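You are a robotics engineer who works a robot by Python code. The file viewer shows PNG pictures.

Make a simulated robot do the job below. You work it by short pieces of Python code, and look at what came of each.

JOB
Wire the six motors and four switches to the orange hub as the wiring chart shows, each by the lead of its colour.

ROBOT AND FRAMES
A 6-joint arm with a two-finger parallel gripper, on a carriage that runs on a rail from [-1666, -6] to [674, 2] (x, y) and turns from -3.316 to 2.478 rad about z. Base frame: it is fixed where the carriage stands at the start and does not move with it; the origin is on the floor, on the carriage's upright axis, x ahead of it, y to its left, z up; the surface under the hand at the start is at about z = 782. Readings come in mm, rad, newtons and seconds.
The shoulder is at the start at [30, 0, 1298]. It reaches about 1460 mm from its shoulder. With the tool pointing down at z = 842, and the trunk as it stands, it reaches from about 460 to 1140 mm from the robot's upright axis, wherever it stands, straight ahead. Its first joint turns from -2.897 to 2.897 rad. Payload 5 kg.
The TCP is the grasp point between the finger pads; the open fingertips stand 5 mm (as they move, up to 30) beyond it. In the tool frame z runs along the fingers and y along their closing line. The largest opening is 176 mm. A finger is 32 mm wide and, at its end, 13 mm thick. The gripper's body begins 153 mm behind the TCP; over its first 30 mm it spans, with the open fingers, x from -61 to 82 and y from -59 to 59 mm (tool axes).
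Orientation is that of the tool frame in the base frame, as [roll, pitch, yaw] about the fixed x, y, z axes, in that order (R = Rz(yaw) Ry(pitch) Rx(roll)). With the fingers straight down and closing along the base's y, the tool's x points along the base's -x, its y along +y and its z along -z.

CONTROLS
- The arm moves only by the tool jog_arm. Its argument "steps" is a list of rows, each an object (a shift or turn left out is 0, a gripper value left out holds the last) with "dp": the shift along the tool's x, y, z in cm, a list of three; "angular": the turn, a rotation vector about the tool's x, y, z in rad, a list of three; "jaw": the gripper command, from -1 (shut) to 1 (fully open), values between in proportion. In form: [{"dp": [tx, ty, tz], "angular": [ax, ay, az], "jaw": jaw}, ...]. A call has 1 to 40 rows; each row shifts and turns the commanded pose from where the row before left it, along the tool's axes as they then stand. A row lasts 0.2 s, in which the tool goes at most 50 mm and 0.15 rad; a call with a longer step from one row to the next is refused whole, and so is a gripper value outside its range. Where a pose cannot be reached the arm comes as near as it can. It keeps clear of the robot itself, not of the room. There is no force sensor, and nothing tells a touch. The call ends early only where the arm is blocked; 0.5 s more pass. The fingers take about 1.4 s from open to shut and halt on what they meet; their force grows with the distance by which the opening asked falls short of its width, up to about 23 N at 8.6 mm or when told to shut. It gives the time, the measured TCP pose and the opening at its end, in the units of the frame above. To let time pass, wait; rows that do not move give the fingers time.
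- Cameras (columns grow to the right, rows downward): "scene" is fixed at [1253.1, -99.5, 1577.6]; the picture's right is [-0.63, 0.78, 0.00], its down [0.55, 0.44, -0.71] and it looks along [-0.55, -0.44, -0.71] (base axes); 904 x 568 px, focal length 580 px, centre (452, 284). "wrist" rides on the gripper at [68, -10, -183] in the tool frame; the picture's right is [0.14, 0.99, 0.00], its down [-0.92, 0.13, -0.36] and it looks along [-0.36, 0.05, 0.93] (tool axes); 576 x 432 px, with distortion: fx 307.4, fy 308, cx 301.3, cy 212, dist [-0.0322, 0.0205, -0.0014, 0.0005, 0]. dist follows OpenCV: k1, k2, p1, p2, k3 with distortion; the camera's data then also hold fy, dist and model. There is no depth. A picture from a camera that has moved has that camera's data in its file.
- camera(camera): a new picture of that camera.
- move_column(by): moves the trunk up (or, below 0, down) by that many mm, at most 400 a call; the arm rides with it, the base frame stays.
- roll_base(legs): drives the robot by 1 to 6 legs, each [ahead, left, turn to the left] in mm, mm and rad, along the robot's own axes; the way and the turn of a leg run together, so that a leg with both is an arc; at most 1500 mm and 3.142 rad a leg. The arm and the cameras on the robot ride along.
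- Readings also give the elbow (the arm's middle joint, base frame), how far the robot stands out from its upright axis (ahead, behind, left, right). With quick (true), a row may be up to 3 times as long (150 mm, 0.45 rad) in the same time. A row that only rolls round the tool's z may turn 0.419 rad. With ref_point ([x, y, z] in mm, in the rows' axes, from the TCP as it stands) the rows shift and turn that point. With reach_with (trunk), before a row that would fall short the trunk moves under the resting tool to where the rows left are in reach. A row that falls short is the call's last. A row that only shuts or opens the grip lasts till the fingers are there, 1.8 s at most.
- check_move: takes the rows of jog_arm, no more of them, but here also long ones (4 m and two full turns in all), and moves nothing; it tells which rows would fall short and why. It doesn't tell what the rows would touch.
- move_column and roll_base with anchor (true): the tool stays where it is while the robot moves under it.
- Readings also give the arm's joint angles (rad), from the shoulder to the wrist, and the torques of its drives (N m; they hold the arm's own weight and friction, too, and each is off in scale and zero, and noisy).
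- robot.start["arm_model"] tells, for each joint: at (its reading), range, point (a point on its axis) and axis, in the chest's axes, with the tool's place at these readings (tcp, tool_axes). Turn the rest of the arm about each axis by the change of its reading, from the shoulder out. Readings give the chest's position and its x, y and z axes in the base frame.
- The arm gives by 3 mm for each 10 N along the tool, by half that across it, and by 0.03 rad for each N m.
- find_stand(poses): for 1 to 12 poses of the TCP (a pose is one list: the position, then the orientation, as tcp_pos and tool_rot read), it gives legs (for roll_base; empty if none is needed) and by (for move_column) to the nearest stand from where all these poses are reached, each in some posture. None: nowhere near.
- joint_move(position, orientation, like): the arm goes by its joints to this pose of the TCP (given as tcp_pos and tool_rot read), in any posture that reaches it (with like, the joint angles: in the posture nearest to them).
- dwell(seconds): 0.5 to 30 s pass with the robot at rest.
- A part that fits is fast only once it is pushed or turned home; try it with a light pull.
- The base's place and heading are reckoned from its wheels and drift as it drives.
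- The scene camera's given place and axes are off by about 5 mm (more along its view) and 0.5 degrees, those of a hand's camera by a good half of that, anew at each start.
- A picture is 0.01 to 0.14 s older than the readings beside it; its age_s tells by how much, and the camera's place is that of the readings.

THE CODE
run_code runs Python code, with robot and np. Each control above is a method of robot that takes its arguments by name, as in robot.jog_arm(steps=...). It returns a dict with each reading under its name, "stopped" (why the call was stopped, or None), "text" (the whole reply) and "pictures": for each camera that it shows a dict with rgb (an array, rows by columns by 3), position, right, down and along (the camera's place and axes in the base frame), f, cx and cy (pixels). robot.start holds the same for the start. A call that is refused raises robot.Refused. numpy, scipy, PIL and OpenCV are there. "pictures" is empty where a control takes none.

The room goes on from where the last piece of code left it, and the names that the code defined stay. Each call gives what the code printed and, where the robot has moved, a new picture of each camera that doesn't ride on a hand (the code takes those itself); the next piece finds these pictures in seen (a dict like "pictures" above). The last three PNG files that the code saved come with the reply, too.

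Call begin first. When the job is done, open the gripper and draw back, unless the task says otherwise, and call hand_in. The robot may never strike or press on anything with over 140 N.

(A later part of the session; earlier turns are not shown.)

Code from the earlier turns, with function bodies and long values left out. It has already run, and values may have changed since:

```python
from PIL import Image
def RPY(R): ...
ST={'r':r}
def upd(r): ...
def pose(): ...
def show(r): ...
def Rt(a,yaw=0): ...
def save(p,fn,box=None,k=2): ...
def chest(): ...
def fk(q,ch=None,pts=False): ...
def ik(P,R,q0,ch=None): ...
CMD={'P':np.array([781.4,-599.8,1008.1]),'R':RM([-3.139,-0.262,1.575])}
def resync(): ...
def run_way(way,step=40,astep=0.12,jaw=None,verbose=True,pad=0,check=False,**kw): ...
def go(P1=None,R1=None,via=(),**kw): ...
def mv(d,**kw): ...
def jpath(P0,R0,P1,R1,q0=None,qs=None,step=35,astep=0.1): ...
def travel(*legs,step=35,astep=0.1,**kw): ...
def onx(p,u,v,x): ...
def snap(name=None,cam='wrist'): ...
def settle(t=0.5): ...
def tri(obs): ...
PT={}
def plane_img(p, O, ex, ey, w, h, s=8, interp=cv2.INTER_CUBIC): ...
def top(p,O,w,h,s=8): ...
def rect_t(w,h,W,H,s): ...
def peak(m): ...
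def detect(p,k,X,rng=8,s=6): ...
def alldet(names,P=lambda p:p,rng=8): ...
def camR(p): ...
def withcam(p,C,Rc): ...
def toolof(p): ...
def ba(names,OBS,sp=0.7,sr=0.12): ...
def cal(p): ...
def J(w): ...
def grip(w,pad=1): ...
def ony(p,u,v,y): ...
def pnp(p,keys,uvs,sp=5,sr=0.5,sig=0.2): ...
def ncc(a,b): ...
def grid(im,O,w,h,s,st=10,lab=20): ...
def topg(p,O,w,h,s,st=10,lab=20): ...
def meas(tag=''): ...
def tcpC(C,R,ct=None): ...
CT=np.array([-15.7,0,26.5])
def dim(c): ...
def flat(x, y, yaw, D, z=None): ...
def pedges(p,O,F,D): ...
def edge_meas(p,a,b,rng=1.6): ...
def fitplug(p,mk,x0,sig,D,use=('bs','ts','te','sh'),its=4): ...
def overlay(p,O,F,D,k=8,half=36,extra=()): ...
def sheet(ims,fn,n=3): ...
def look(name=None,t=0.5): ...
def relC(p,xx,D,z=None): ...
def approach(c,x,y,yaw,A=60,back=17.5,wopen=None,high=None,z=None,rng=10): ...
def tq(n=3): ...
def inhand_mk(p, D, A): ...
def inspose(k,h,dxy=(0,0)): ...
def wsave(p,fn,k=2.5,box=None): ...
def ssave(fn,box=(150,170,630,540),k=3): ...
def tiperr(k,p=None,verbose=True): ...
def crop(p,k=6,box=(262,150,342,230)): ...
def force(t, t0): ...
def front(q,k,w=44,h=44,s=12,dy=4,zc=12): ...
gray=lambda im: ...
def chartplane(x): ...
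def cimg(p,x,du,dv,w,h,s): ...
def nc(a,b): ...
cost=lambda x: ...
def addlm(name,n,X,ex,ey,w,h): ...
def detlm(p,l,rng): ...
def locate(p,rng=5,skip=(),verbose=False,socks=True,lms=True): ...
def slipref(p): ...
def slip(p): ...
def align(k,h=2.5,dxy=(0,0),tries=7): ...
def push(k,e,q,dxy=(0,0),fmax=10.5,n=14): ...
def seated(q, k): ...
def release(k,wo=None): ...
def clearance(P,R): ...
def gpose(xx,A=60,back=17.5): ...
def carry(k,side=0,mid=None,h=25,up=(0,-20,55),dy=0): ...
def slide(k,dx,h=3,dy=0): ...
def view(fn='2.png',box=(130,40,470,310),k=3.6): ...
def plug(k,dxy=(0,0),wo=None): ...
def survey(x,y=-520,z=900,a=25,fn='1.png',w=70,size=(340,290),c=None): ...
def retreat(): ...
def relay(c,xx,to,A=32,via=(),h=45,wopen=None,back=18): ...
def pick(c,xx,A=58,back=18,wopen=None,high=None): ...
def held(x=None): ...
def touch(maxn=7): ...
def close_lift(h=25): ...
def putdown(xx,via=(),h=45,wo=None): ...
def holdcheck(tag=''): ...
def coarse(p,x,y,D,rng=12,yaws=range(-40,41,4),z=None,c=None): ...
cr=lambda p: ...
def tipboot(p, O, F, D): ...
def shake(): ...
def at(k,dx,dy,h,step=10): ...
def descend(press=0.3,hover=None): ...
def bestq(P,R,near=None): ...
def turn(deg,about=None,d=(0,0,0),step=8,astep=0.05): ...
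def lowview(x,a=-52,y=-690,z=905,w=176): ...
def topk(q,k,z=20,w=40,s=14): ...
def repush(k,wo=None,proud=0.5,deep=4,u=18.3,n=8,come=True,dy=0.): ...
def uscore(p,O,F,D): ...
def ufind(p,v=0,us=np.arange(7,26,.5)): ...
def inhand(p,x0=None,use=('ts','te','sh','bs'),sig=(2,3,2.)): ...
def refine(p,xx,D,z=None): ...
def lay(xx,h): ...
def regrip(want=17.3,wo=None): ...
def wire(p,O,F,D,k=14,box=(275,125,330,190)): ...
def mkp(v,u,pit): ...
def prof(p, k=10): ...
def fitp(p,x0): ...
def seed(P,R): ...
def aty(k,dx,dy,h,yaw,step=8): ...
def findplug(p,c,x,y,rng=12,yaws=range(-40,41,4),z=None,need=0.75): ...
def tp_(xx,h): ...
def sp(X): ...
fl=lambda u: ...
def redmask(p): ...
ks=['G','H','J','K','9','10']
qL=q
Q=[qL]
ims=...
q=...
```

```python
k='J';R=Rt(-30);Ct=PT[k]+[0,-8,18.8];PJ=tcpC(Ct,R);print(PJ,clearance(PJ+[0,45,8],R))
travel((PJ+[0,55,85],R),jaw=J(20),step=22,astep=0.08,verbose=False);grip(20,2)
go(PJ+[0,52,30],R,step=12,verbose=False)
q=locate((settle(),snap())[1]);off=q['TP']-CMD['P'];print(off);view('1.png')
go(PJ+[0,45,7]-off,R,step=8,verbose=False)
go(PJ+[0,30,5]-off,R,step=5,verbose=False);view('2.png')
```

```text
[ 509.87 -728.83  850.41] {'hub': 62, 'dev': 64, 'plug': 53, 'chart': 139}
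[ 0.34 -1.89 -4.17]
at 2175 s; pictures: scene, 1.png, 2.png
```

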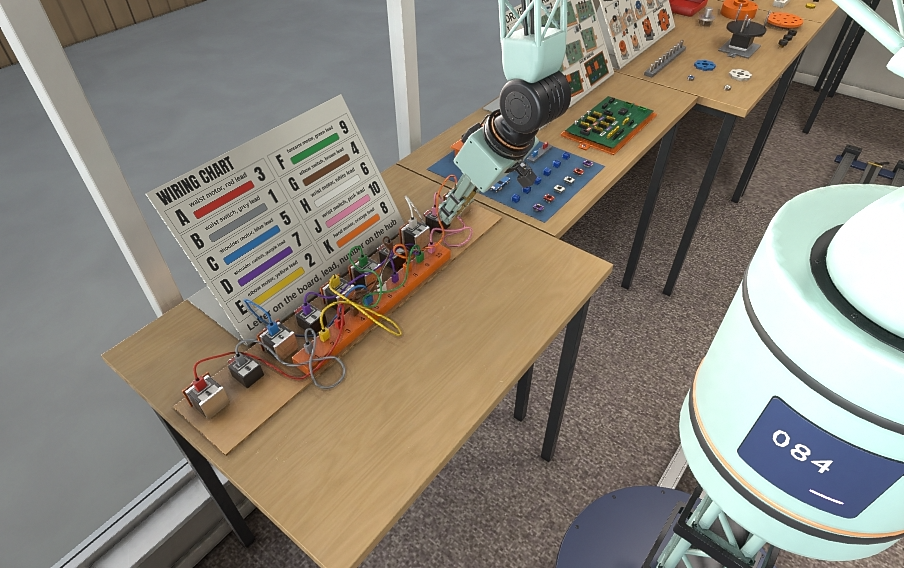

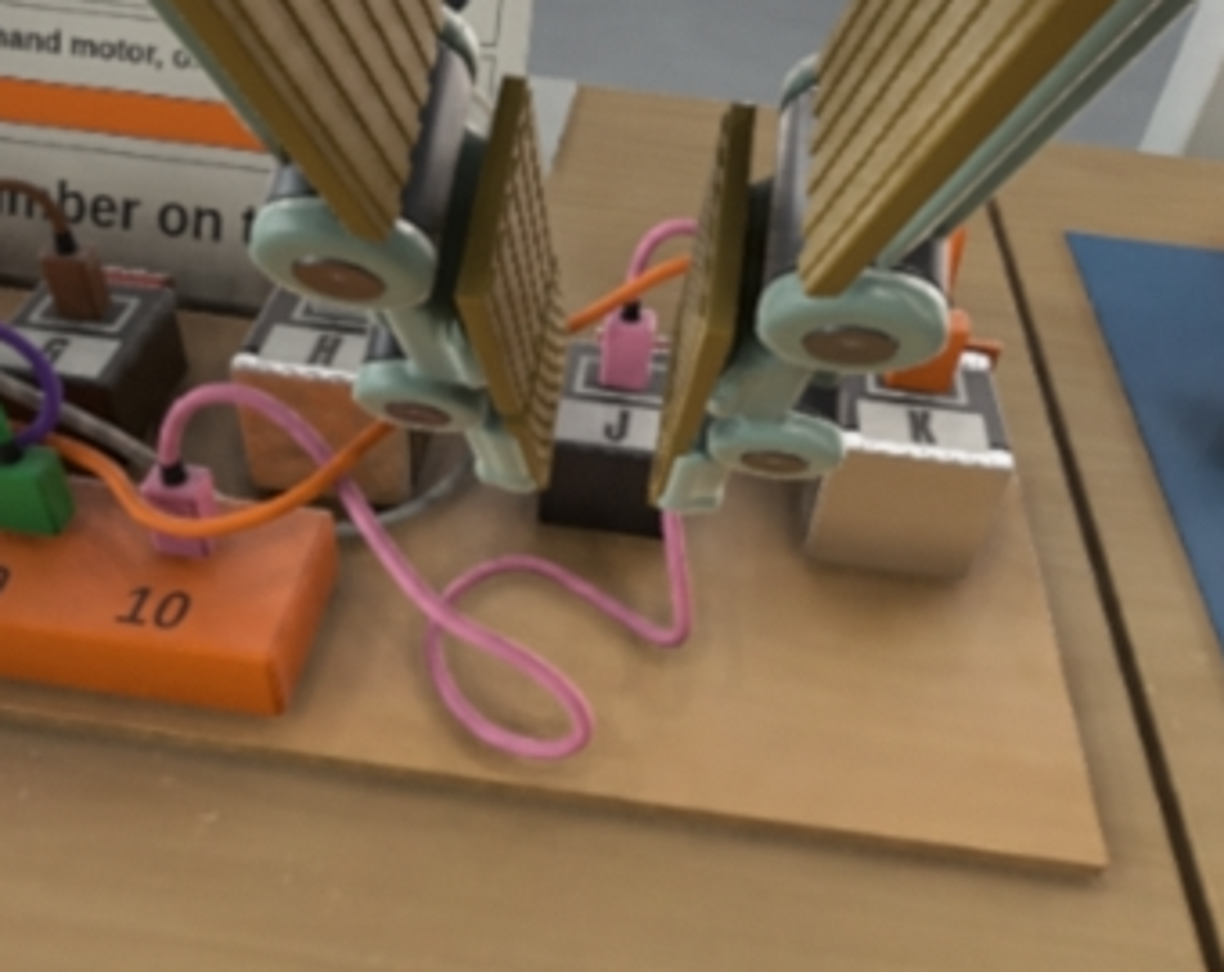

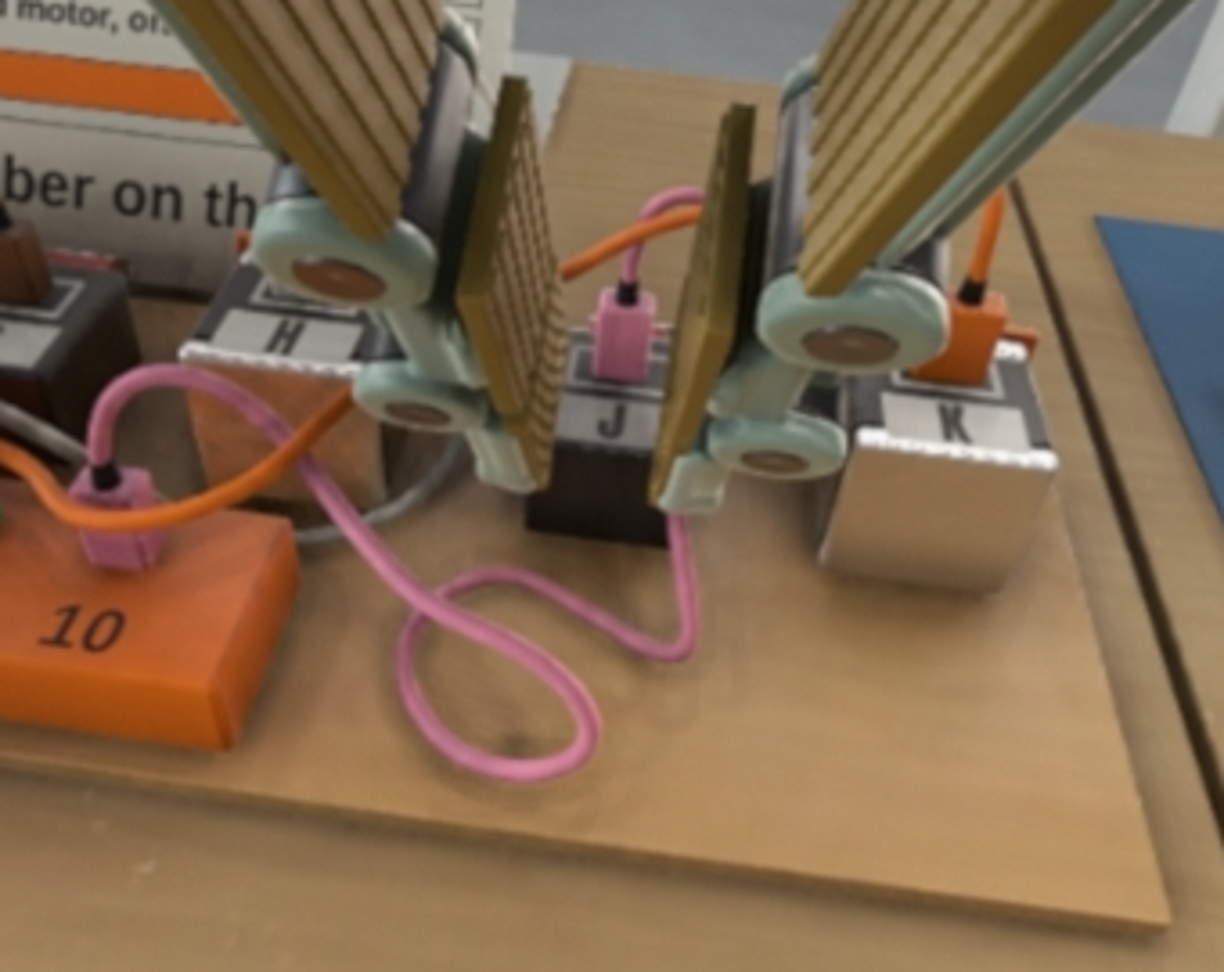

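```python
for d in([0,18,3],[0,8,2],[0,0,.5]):
    q=locate((settle(),snap())[1]);off=q['TP']-CMD['P'];go(PJ+d-off,R,step=4,verbose=False)
q=locate((settle(),snap())[1]);print(q['TP']+q['TR']@CT-Ct,q['n'],seated(q,'J'),ST['r']['joint torques']);view('1.png')
sheet([crop(q,5),front(q,'J',40,40,10)],'2.png',2)
```

```text
[-0.29  0.7   0.98] 10 [-1.54, 20, 2.04, 0] [-6.12, -40.98, 2.32, 1.9, 0.04, -0.89, 0.37]
at 2181 s; pictures: scene, 1.png, 2.png
```

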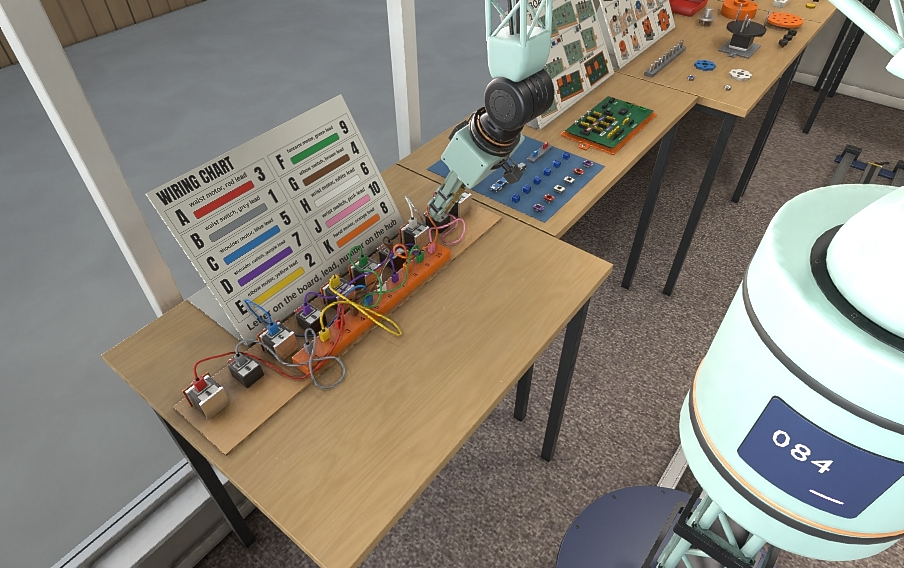

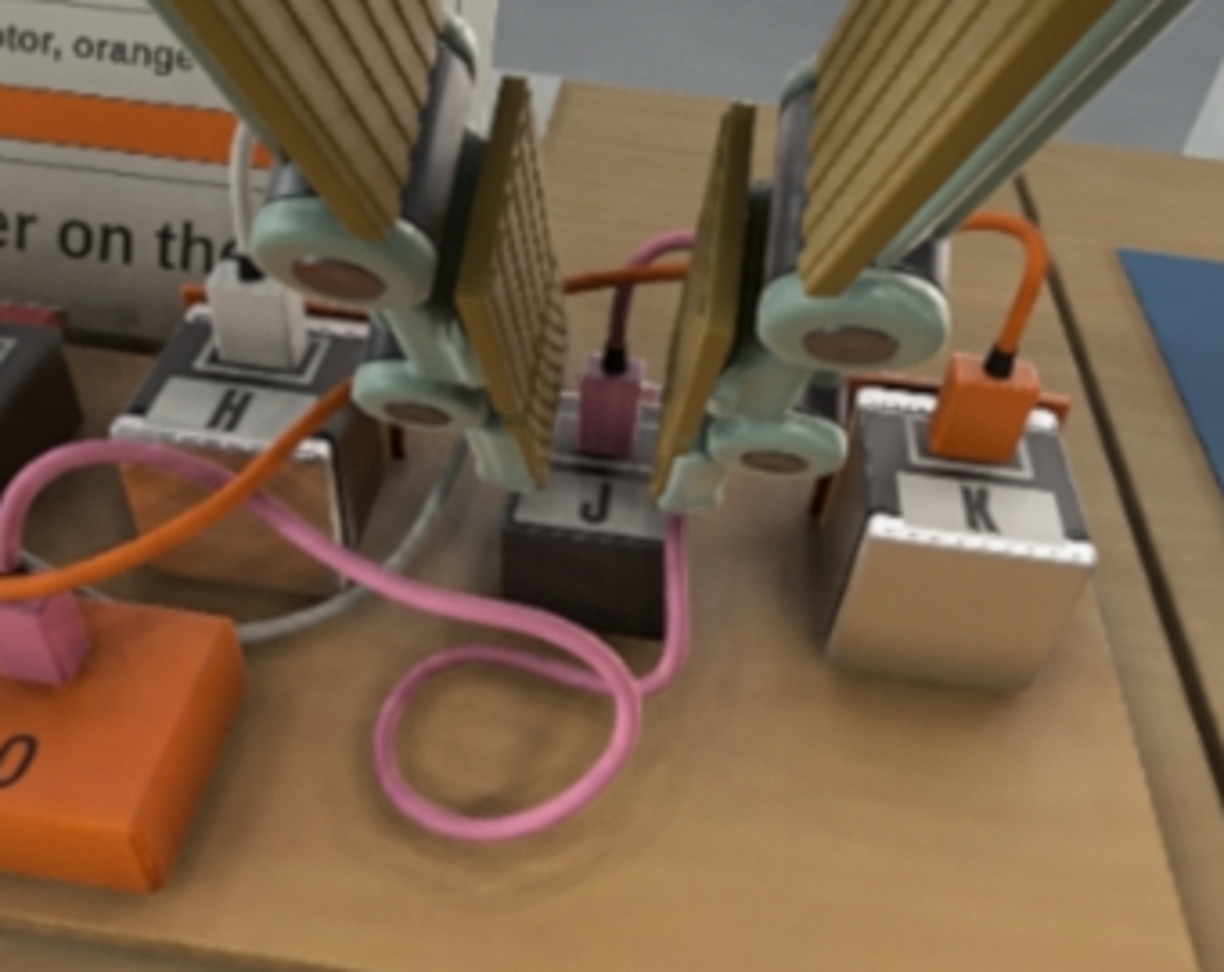

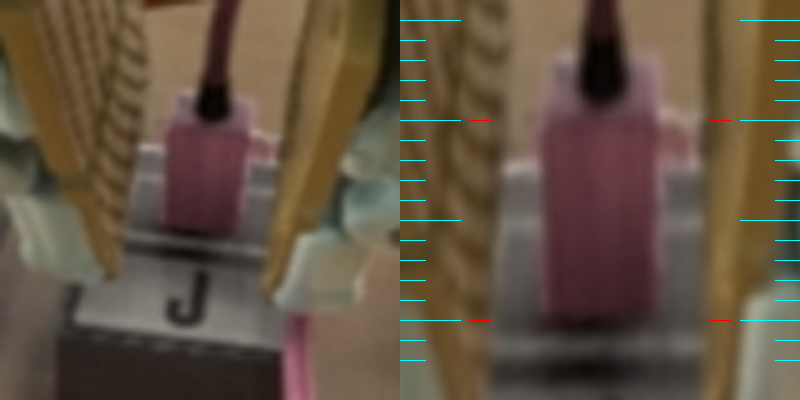

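```python
ims=[front(q,'J',40,40,10)]
print('w',grip(0,2));q=locate((settle(),snap())[1]);C0=q['TP']+q['TR']@CT;z0=CMD['P'][2];t0=tq(3);ims.append(front(q,'J',40,40,10))
d=np.zeros(3)
for i in range(8):
    mv([0,np.clip(.8*(.3-d[1]),-1,1),-1.5 if i else 0],verbose=False);q=locate((settle(),snap())[1]);d=q['TP']+q['TR']@CT-C0;F_=force(tq(2),t0);load=d[2]-(CMD['P'][2]-z0)
    print('  cmd %.1f moved'%(CMD['P'][2]-z0),d,'F',F_.round(1),'load %.1f'%load,'seat',seated(q,'J'))
    if load>6.6 or F_[2]>16: break
ims.append(front(q,'J',40,40,10))
mv([0,0,max(0,load-1.5)],step=3,verbose=False);grip(20,2);q=locate((settle(),snap())[1]);ims.append(front(q,'J',40,40,10));sheet(ims,'1.png',4)
```

```text
w 12.0
  cmd 0.0 moved [-0.02  0.04  0.  ] F [ 1.1 -0.8 -0.1] load 0.0 seat [-1.57, 19, -0.38, 6]
  cmd -1.5 moved [-0.01  0.09  0.01] F [ 1.5 -1.3  1. ] load 1.5 seat [-1.56, 18, 1.11, 6]
  cmd -3.0 moved [-0.03  0.04 -0.25] F [ 1.6 -2.7  3.5] load 2.7 seat [-1.63, 18, -0.58, 6]
  cmd -4.5 moved [-0.02  0.1  -0.24] F [ 1.9 -1.   7.1] load 4.3 seat [-1.61, 19, -0.64, 6]
  cmd -6.0 moved [-0.03  0.12 -0.24] F [ 2.2 -1.4  7.8] load 5.8 seat [-1.6, 18, 0.82, 6]
  cmd -7.5 moved [ 0.05  0.29 -0.26] F [ 0.  -3.9  9. ] load 7.2 seat [-1.59, 17, 2.0, 0]
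at 2195 s; pictures: scene, 1.png
```

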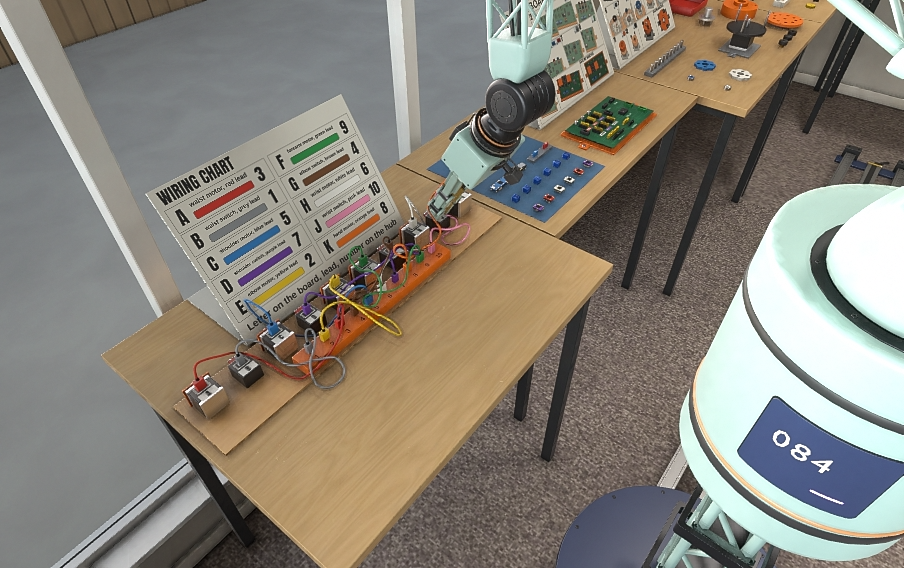

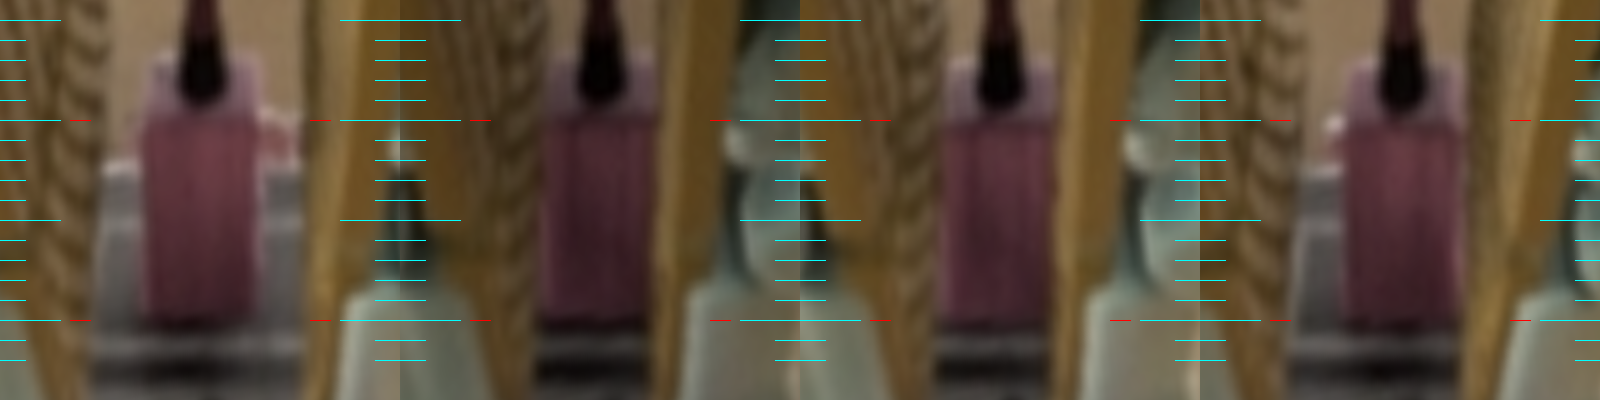

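```python
dx=(q['TP']+q['TR']@CT-Ct);print(dx)
mv([-dx[0]*.8,0,1],step=2,verbose=False)
mv([0,12,3],step=4,verbose=False);mv([0,28,8],step=6,verbose=False);view('2.png')
mv([0,12,60],step=12,verbose=False)
grip(176,2)
q=lowview(490,-48,-705,908);wsave(q,'3.png')
ks=['G','H','J','K','9','10']
print({k:seated(q,k) for k in ks});sheet([front(q,k,40,40,12) for k in ks],'1.png',3)
```

```text
[0.45 0.54 0.16]
{'G': [-0.92, 20, 1.14, 6], 'H': [0.34, 18, 1.66, 20], 'J': [-1.02, 19, 1.69, 22], 'K': [-0.83, 24, 1.54, 14], '9': [-0.1, 16, 0.6, 9], '10': [-0.03, 14, 1.69, 19]}
at 2205 s; pictures: scene, 2.png, 3.png, 1.png
```

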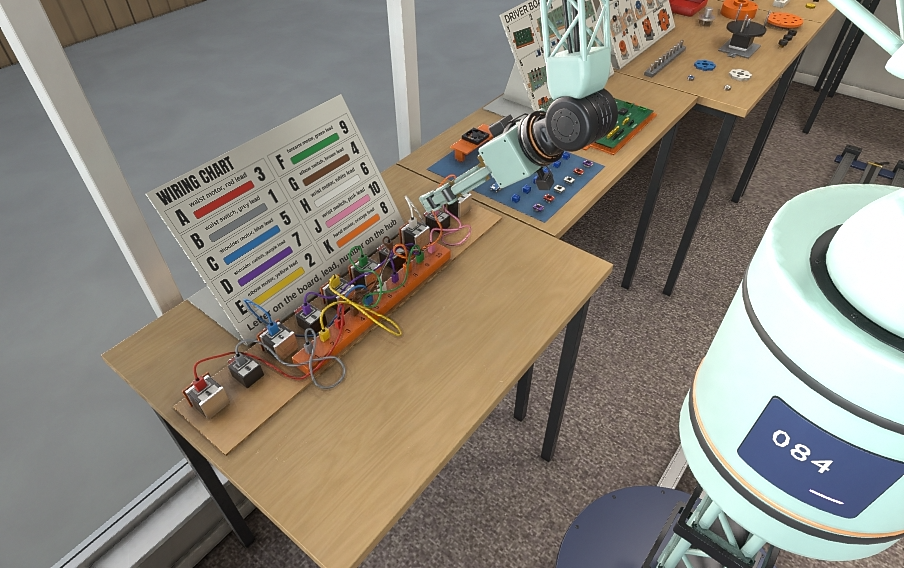

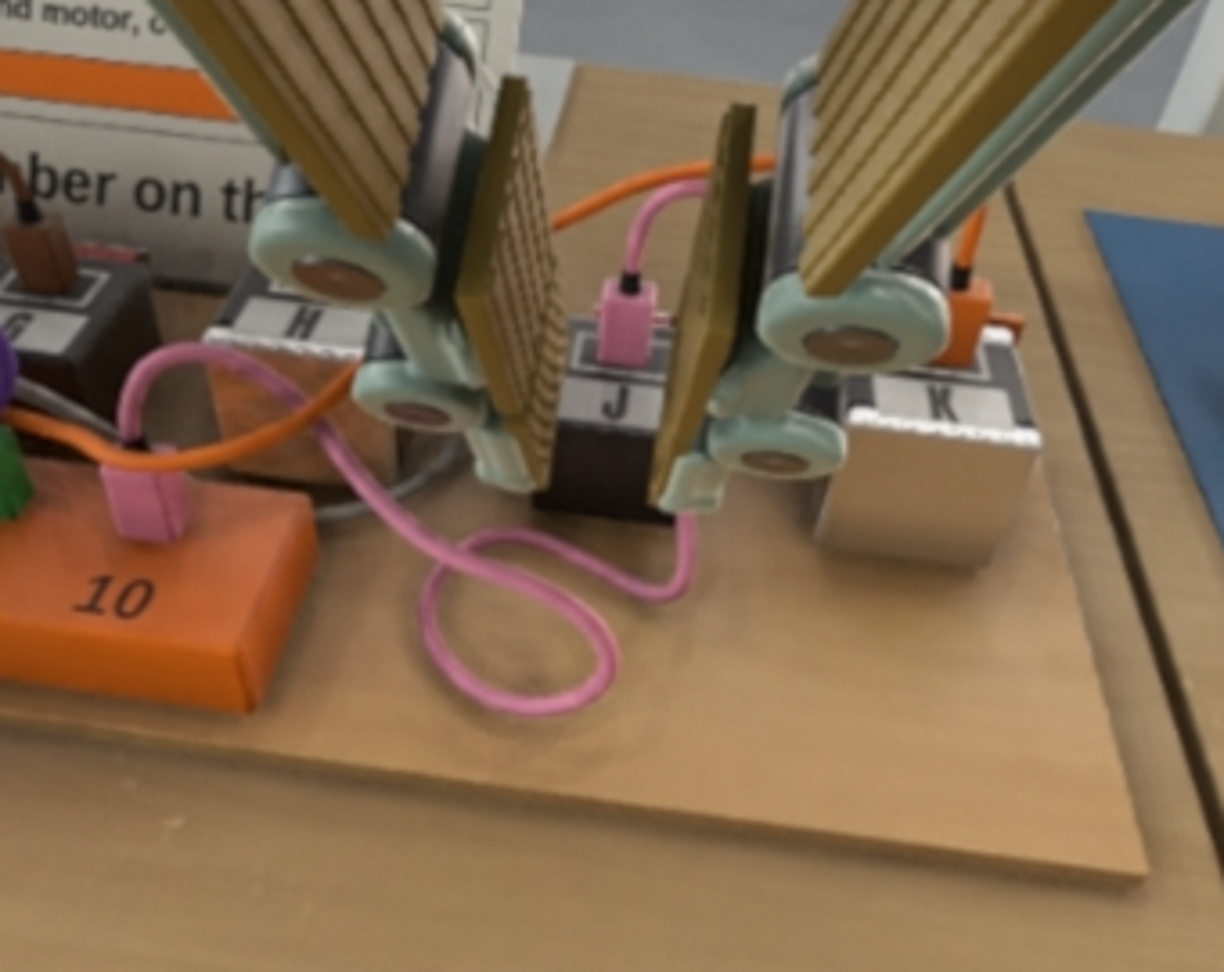

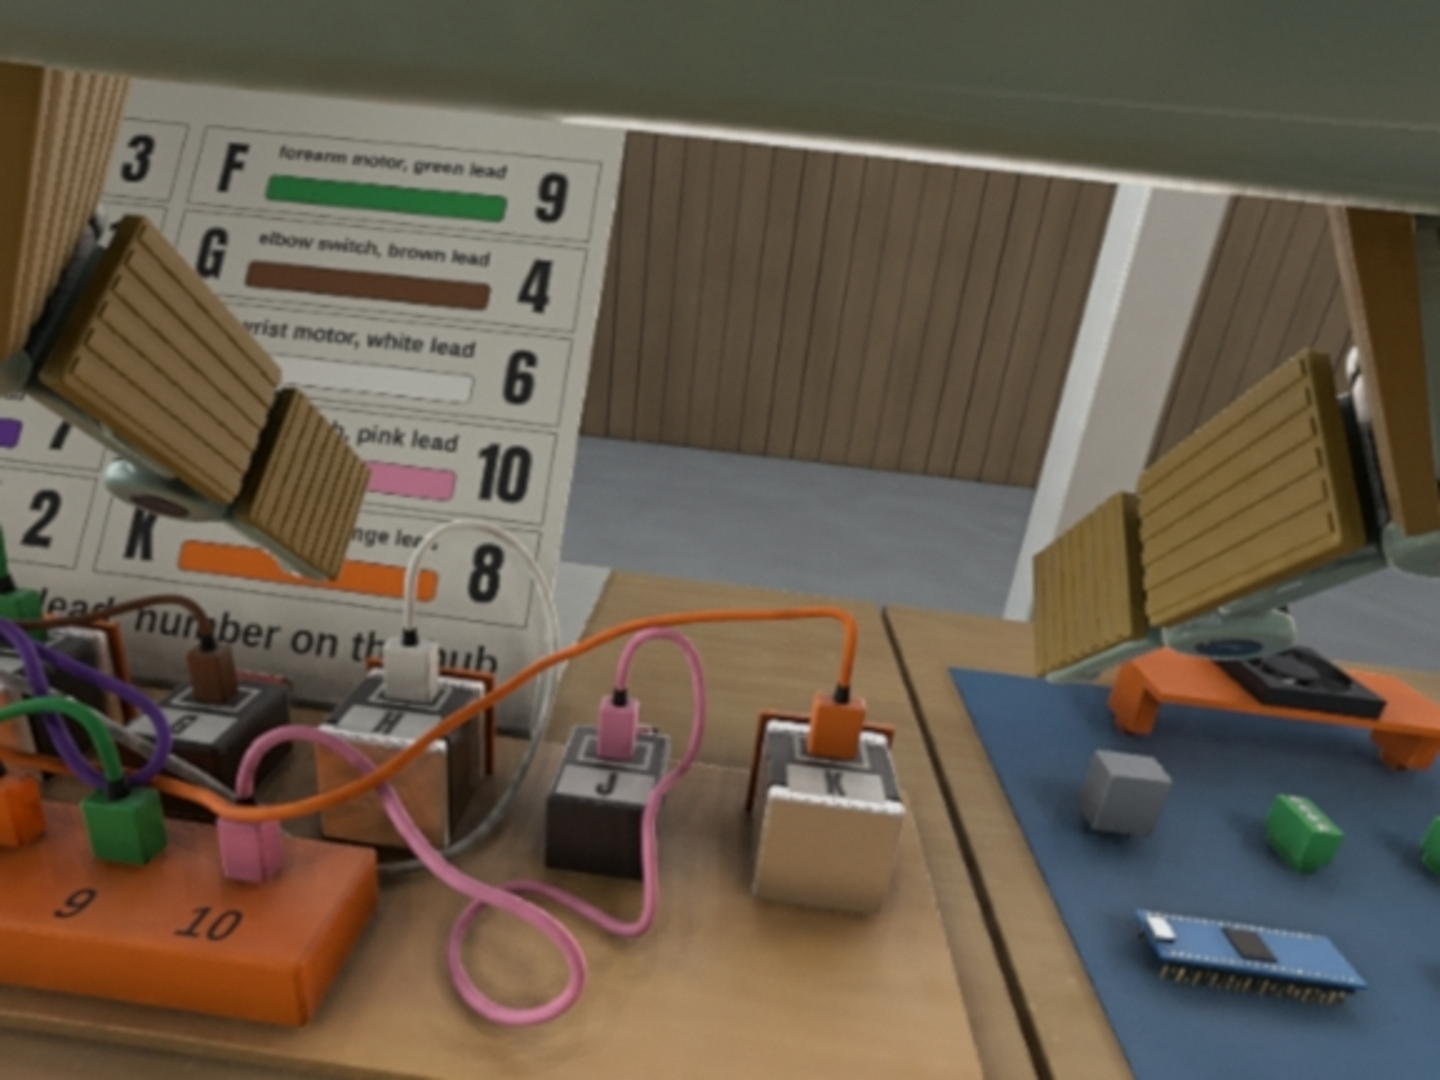

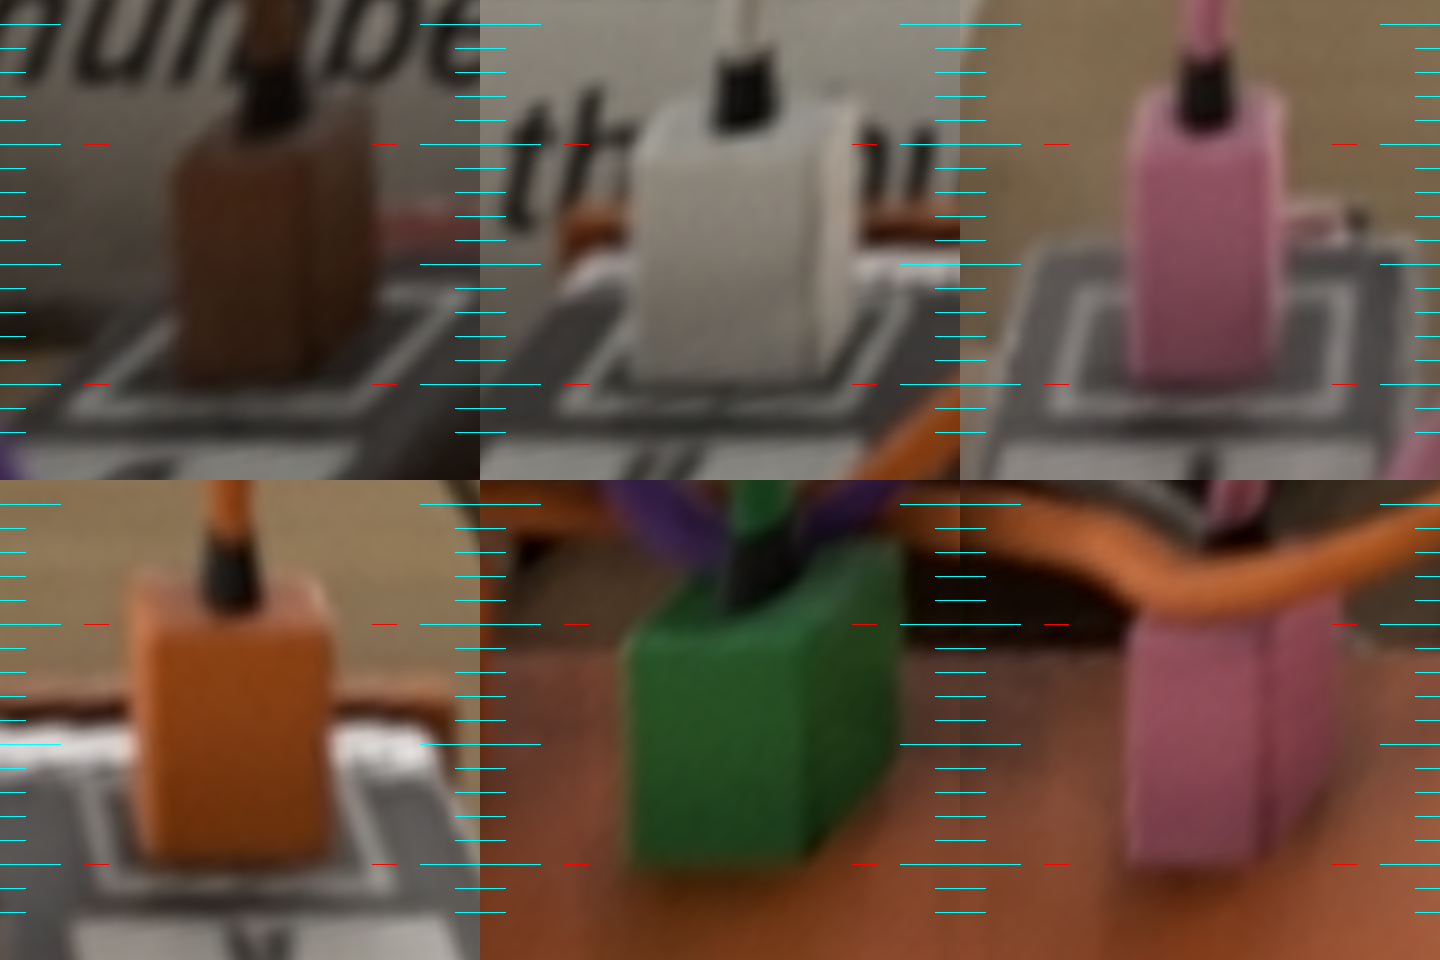

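```python
mv([0,5,45],verbose=False)
travel(([640,-695,950],Rt(-38)),step=25,verbose=False)
ims=[]
q=lowview(640,-38,-690,925);ims+=[front(q,k,40,40,10) for k in ['7','8','9','10']];print({k:seated(q,k) for k in ['7','8','9','10']})
q=lowview(755,-38,-690,925);ims+=[front(q,k,40,40,10) for k in ['4','5','6','E']];print({k:seated(q,k) for k in ['4','5','6','E']});wsave(q,'2.png')
q=lowview(900,-45,-675,925);ims+=[front(q,k,40,40,10) for k in ['1','3','4','5']];print({k:seated(q,k) for k in ['1','3','4','5']})
sheet(ims,'1.png',4)
```

```text
{'7': [0.35, 12, 2.6, 0], '8': [0.22, 12, 2.58, 0], '9': [-0.05, 27, 2.46, 10], '10': [-0.15, 18, 0.95, 26]}
{'4': [2.83, 0, 1.38, 3], '5': [-0.52, 15, 1.48, 4], '6': [0.02, 30, 0.44, 15], 'E': [0.39, 22, 2.1, 13]}
{'1': [-0.06, 18, 2.27, 0], '3': [0.12, 7, 2.24, 0], '4': [-0.1, 8, 2.23, 0], '5': [-2.14, 24, 2.21, 0]}
at 2214 s; pictures: scene, 2.png, 1.png
```

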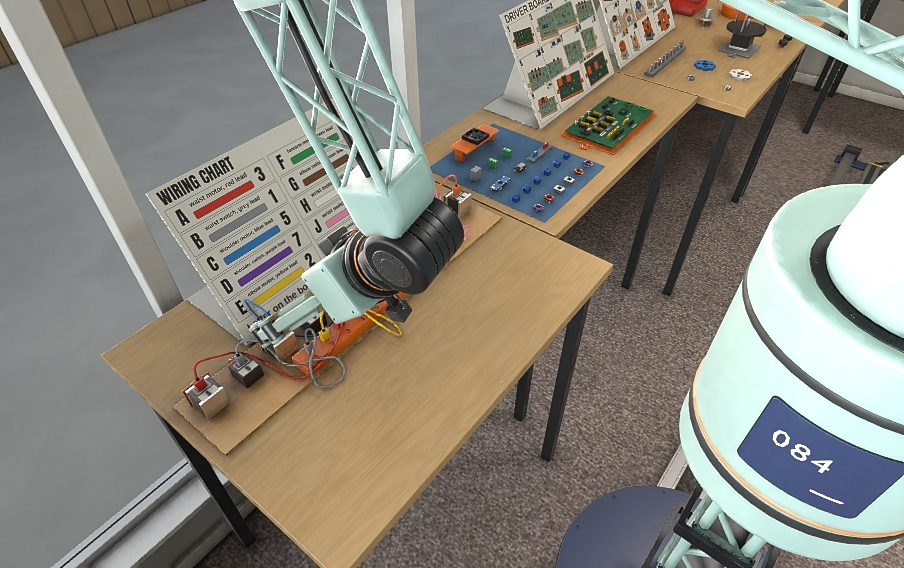

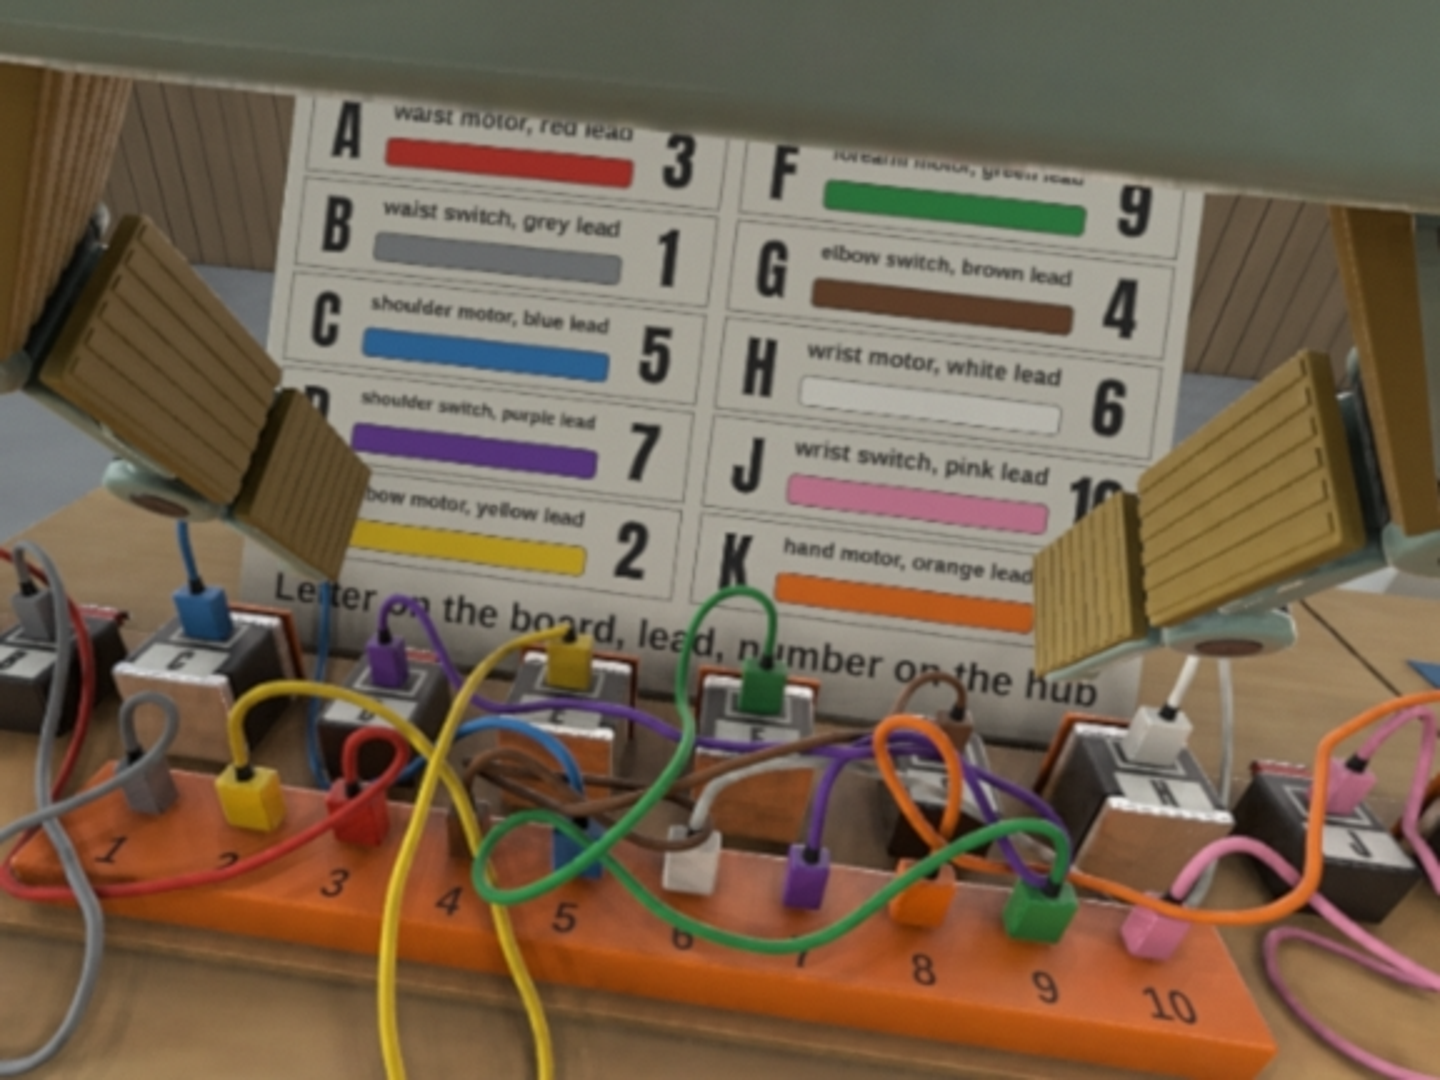

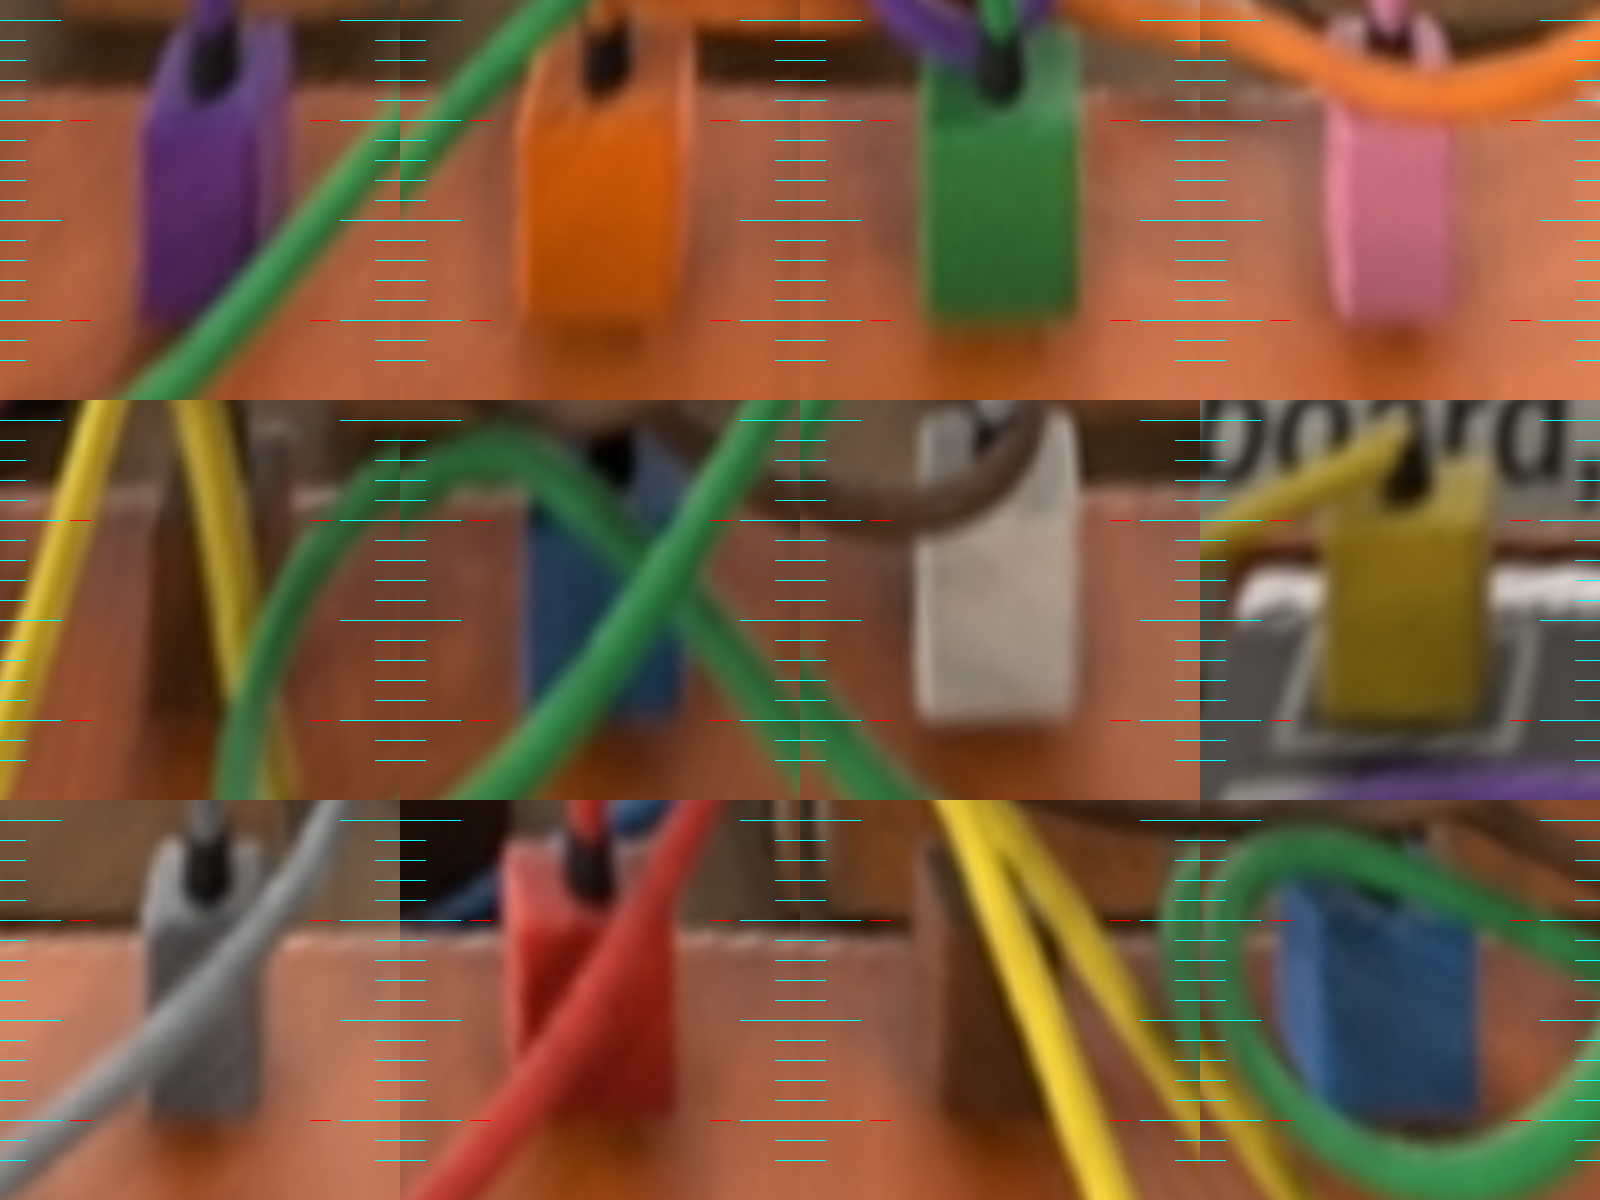

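```python
mv([0,0,35],verbose=False)
ims=[];QQ=[]
for P,a in(([672,-680,950],-35),([672,-685,940],-12)):
    travel((P,Rt(a)),step=25,verbose=False);q=locate((settle(),snap())[1]);QQ.append(q)
    print(q['n'],(q['position'][2]-828.5)/(q['position'][1]+678.5))
    ims+=[front(q,k,40,60,9) for k in ['6','7','8','9']]
sheet(ims,'1.png',4)
sheet([topk(q,k) for k in ['6','7','8','9']],'2.png',4) if False else None
```

```text
32 1.5068262081320767
30 2.940701671107452
at 2220 s; pictures: scene, 1.png
```

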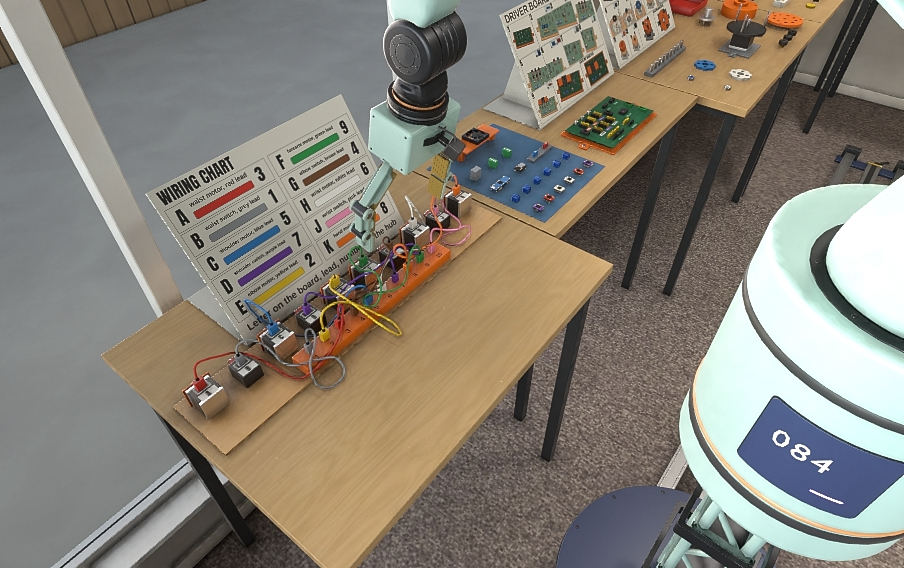

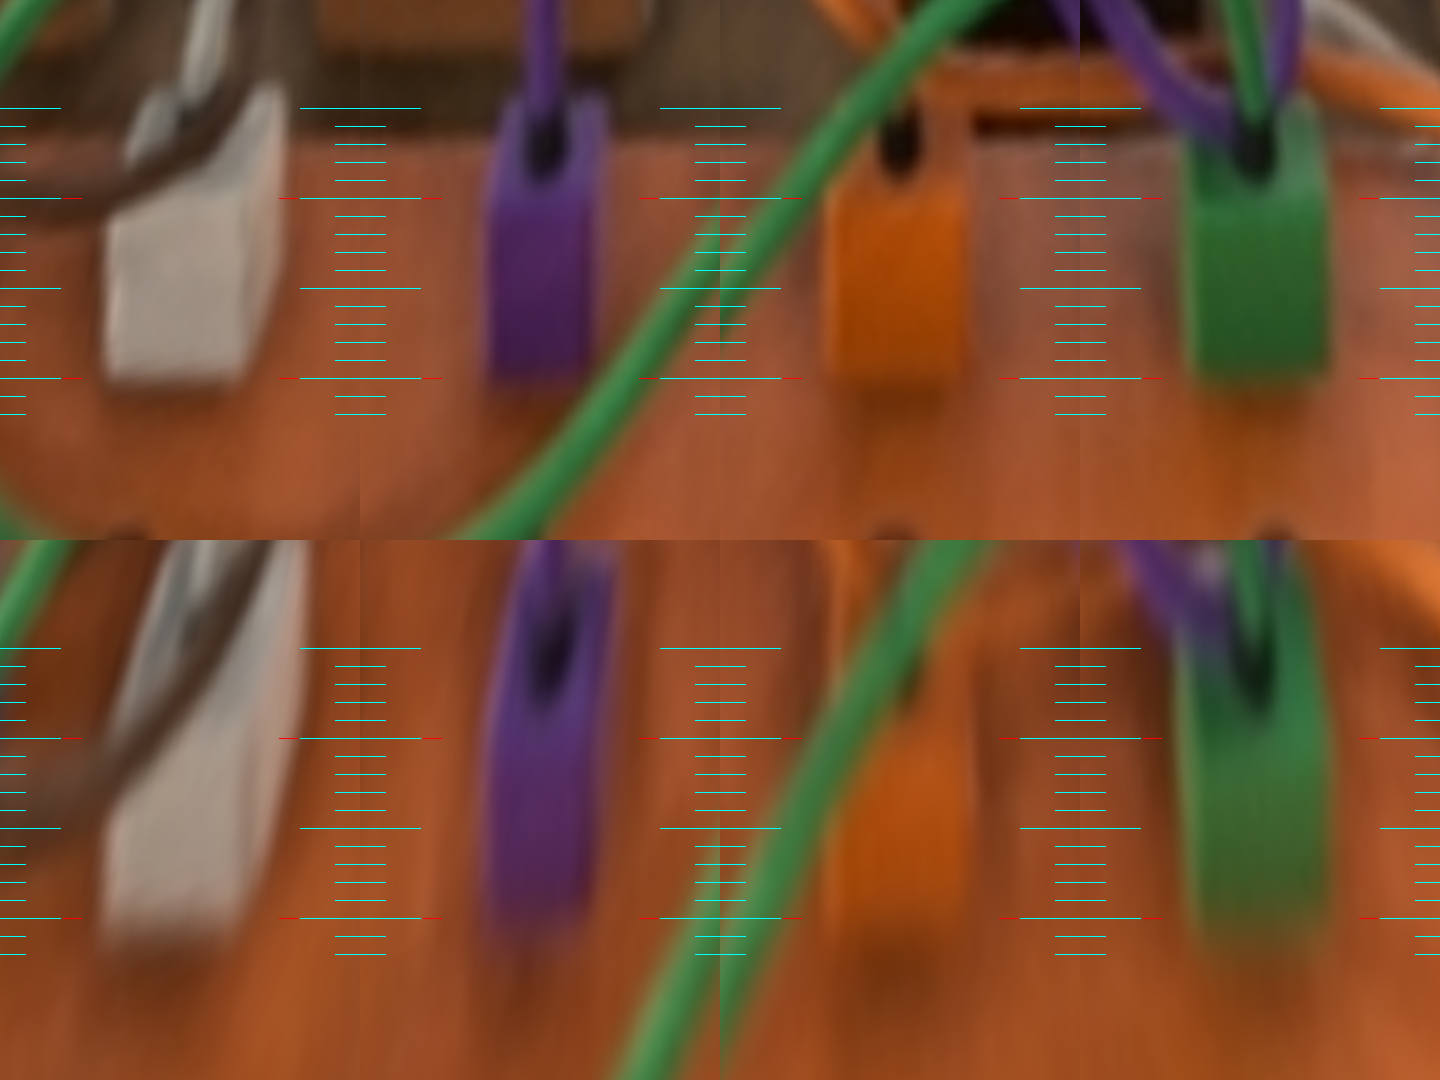

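```python
mv([0,10,45],verbose=False)
travel(([690,-600,1000],Rt(12)),([620,-500,1040],Rt(20)),jaw=1,verbose=False)
r=robot.dwell(seconds=3);print(r['tcp_pos'],r['width'])
a=robot.camera(camera='scene')['pictures']['scene']['rgb'];b=robot.start['pictures']['scene']['rgb']
Image.fromarray(np.vstack([b,a])).save('1.png')
Image.fromarray(a[150:470,150:520]).resize((1480,1280),Image.LANCZOS).save('2.png')
```

```text
[619.5, -503.5, 1035.8] 175.7
at 2226 s; pictures: scene, 1.png, 2.png
```

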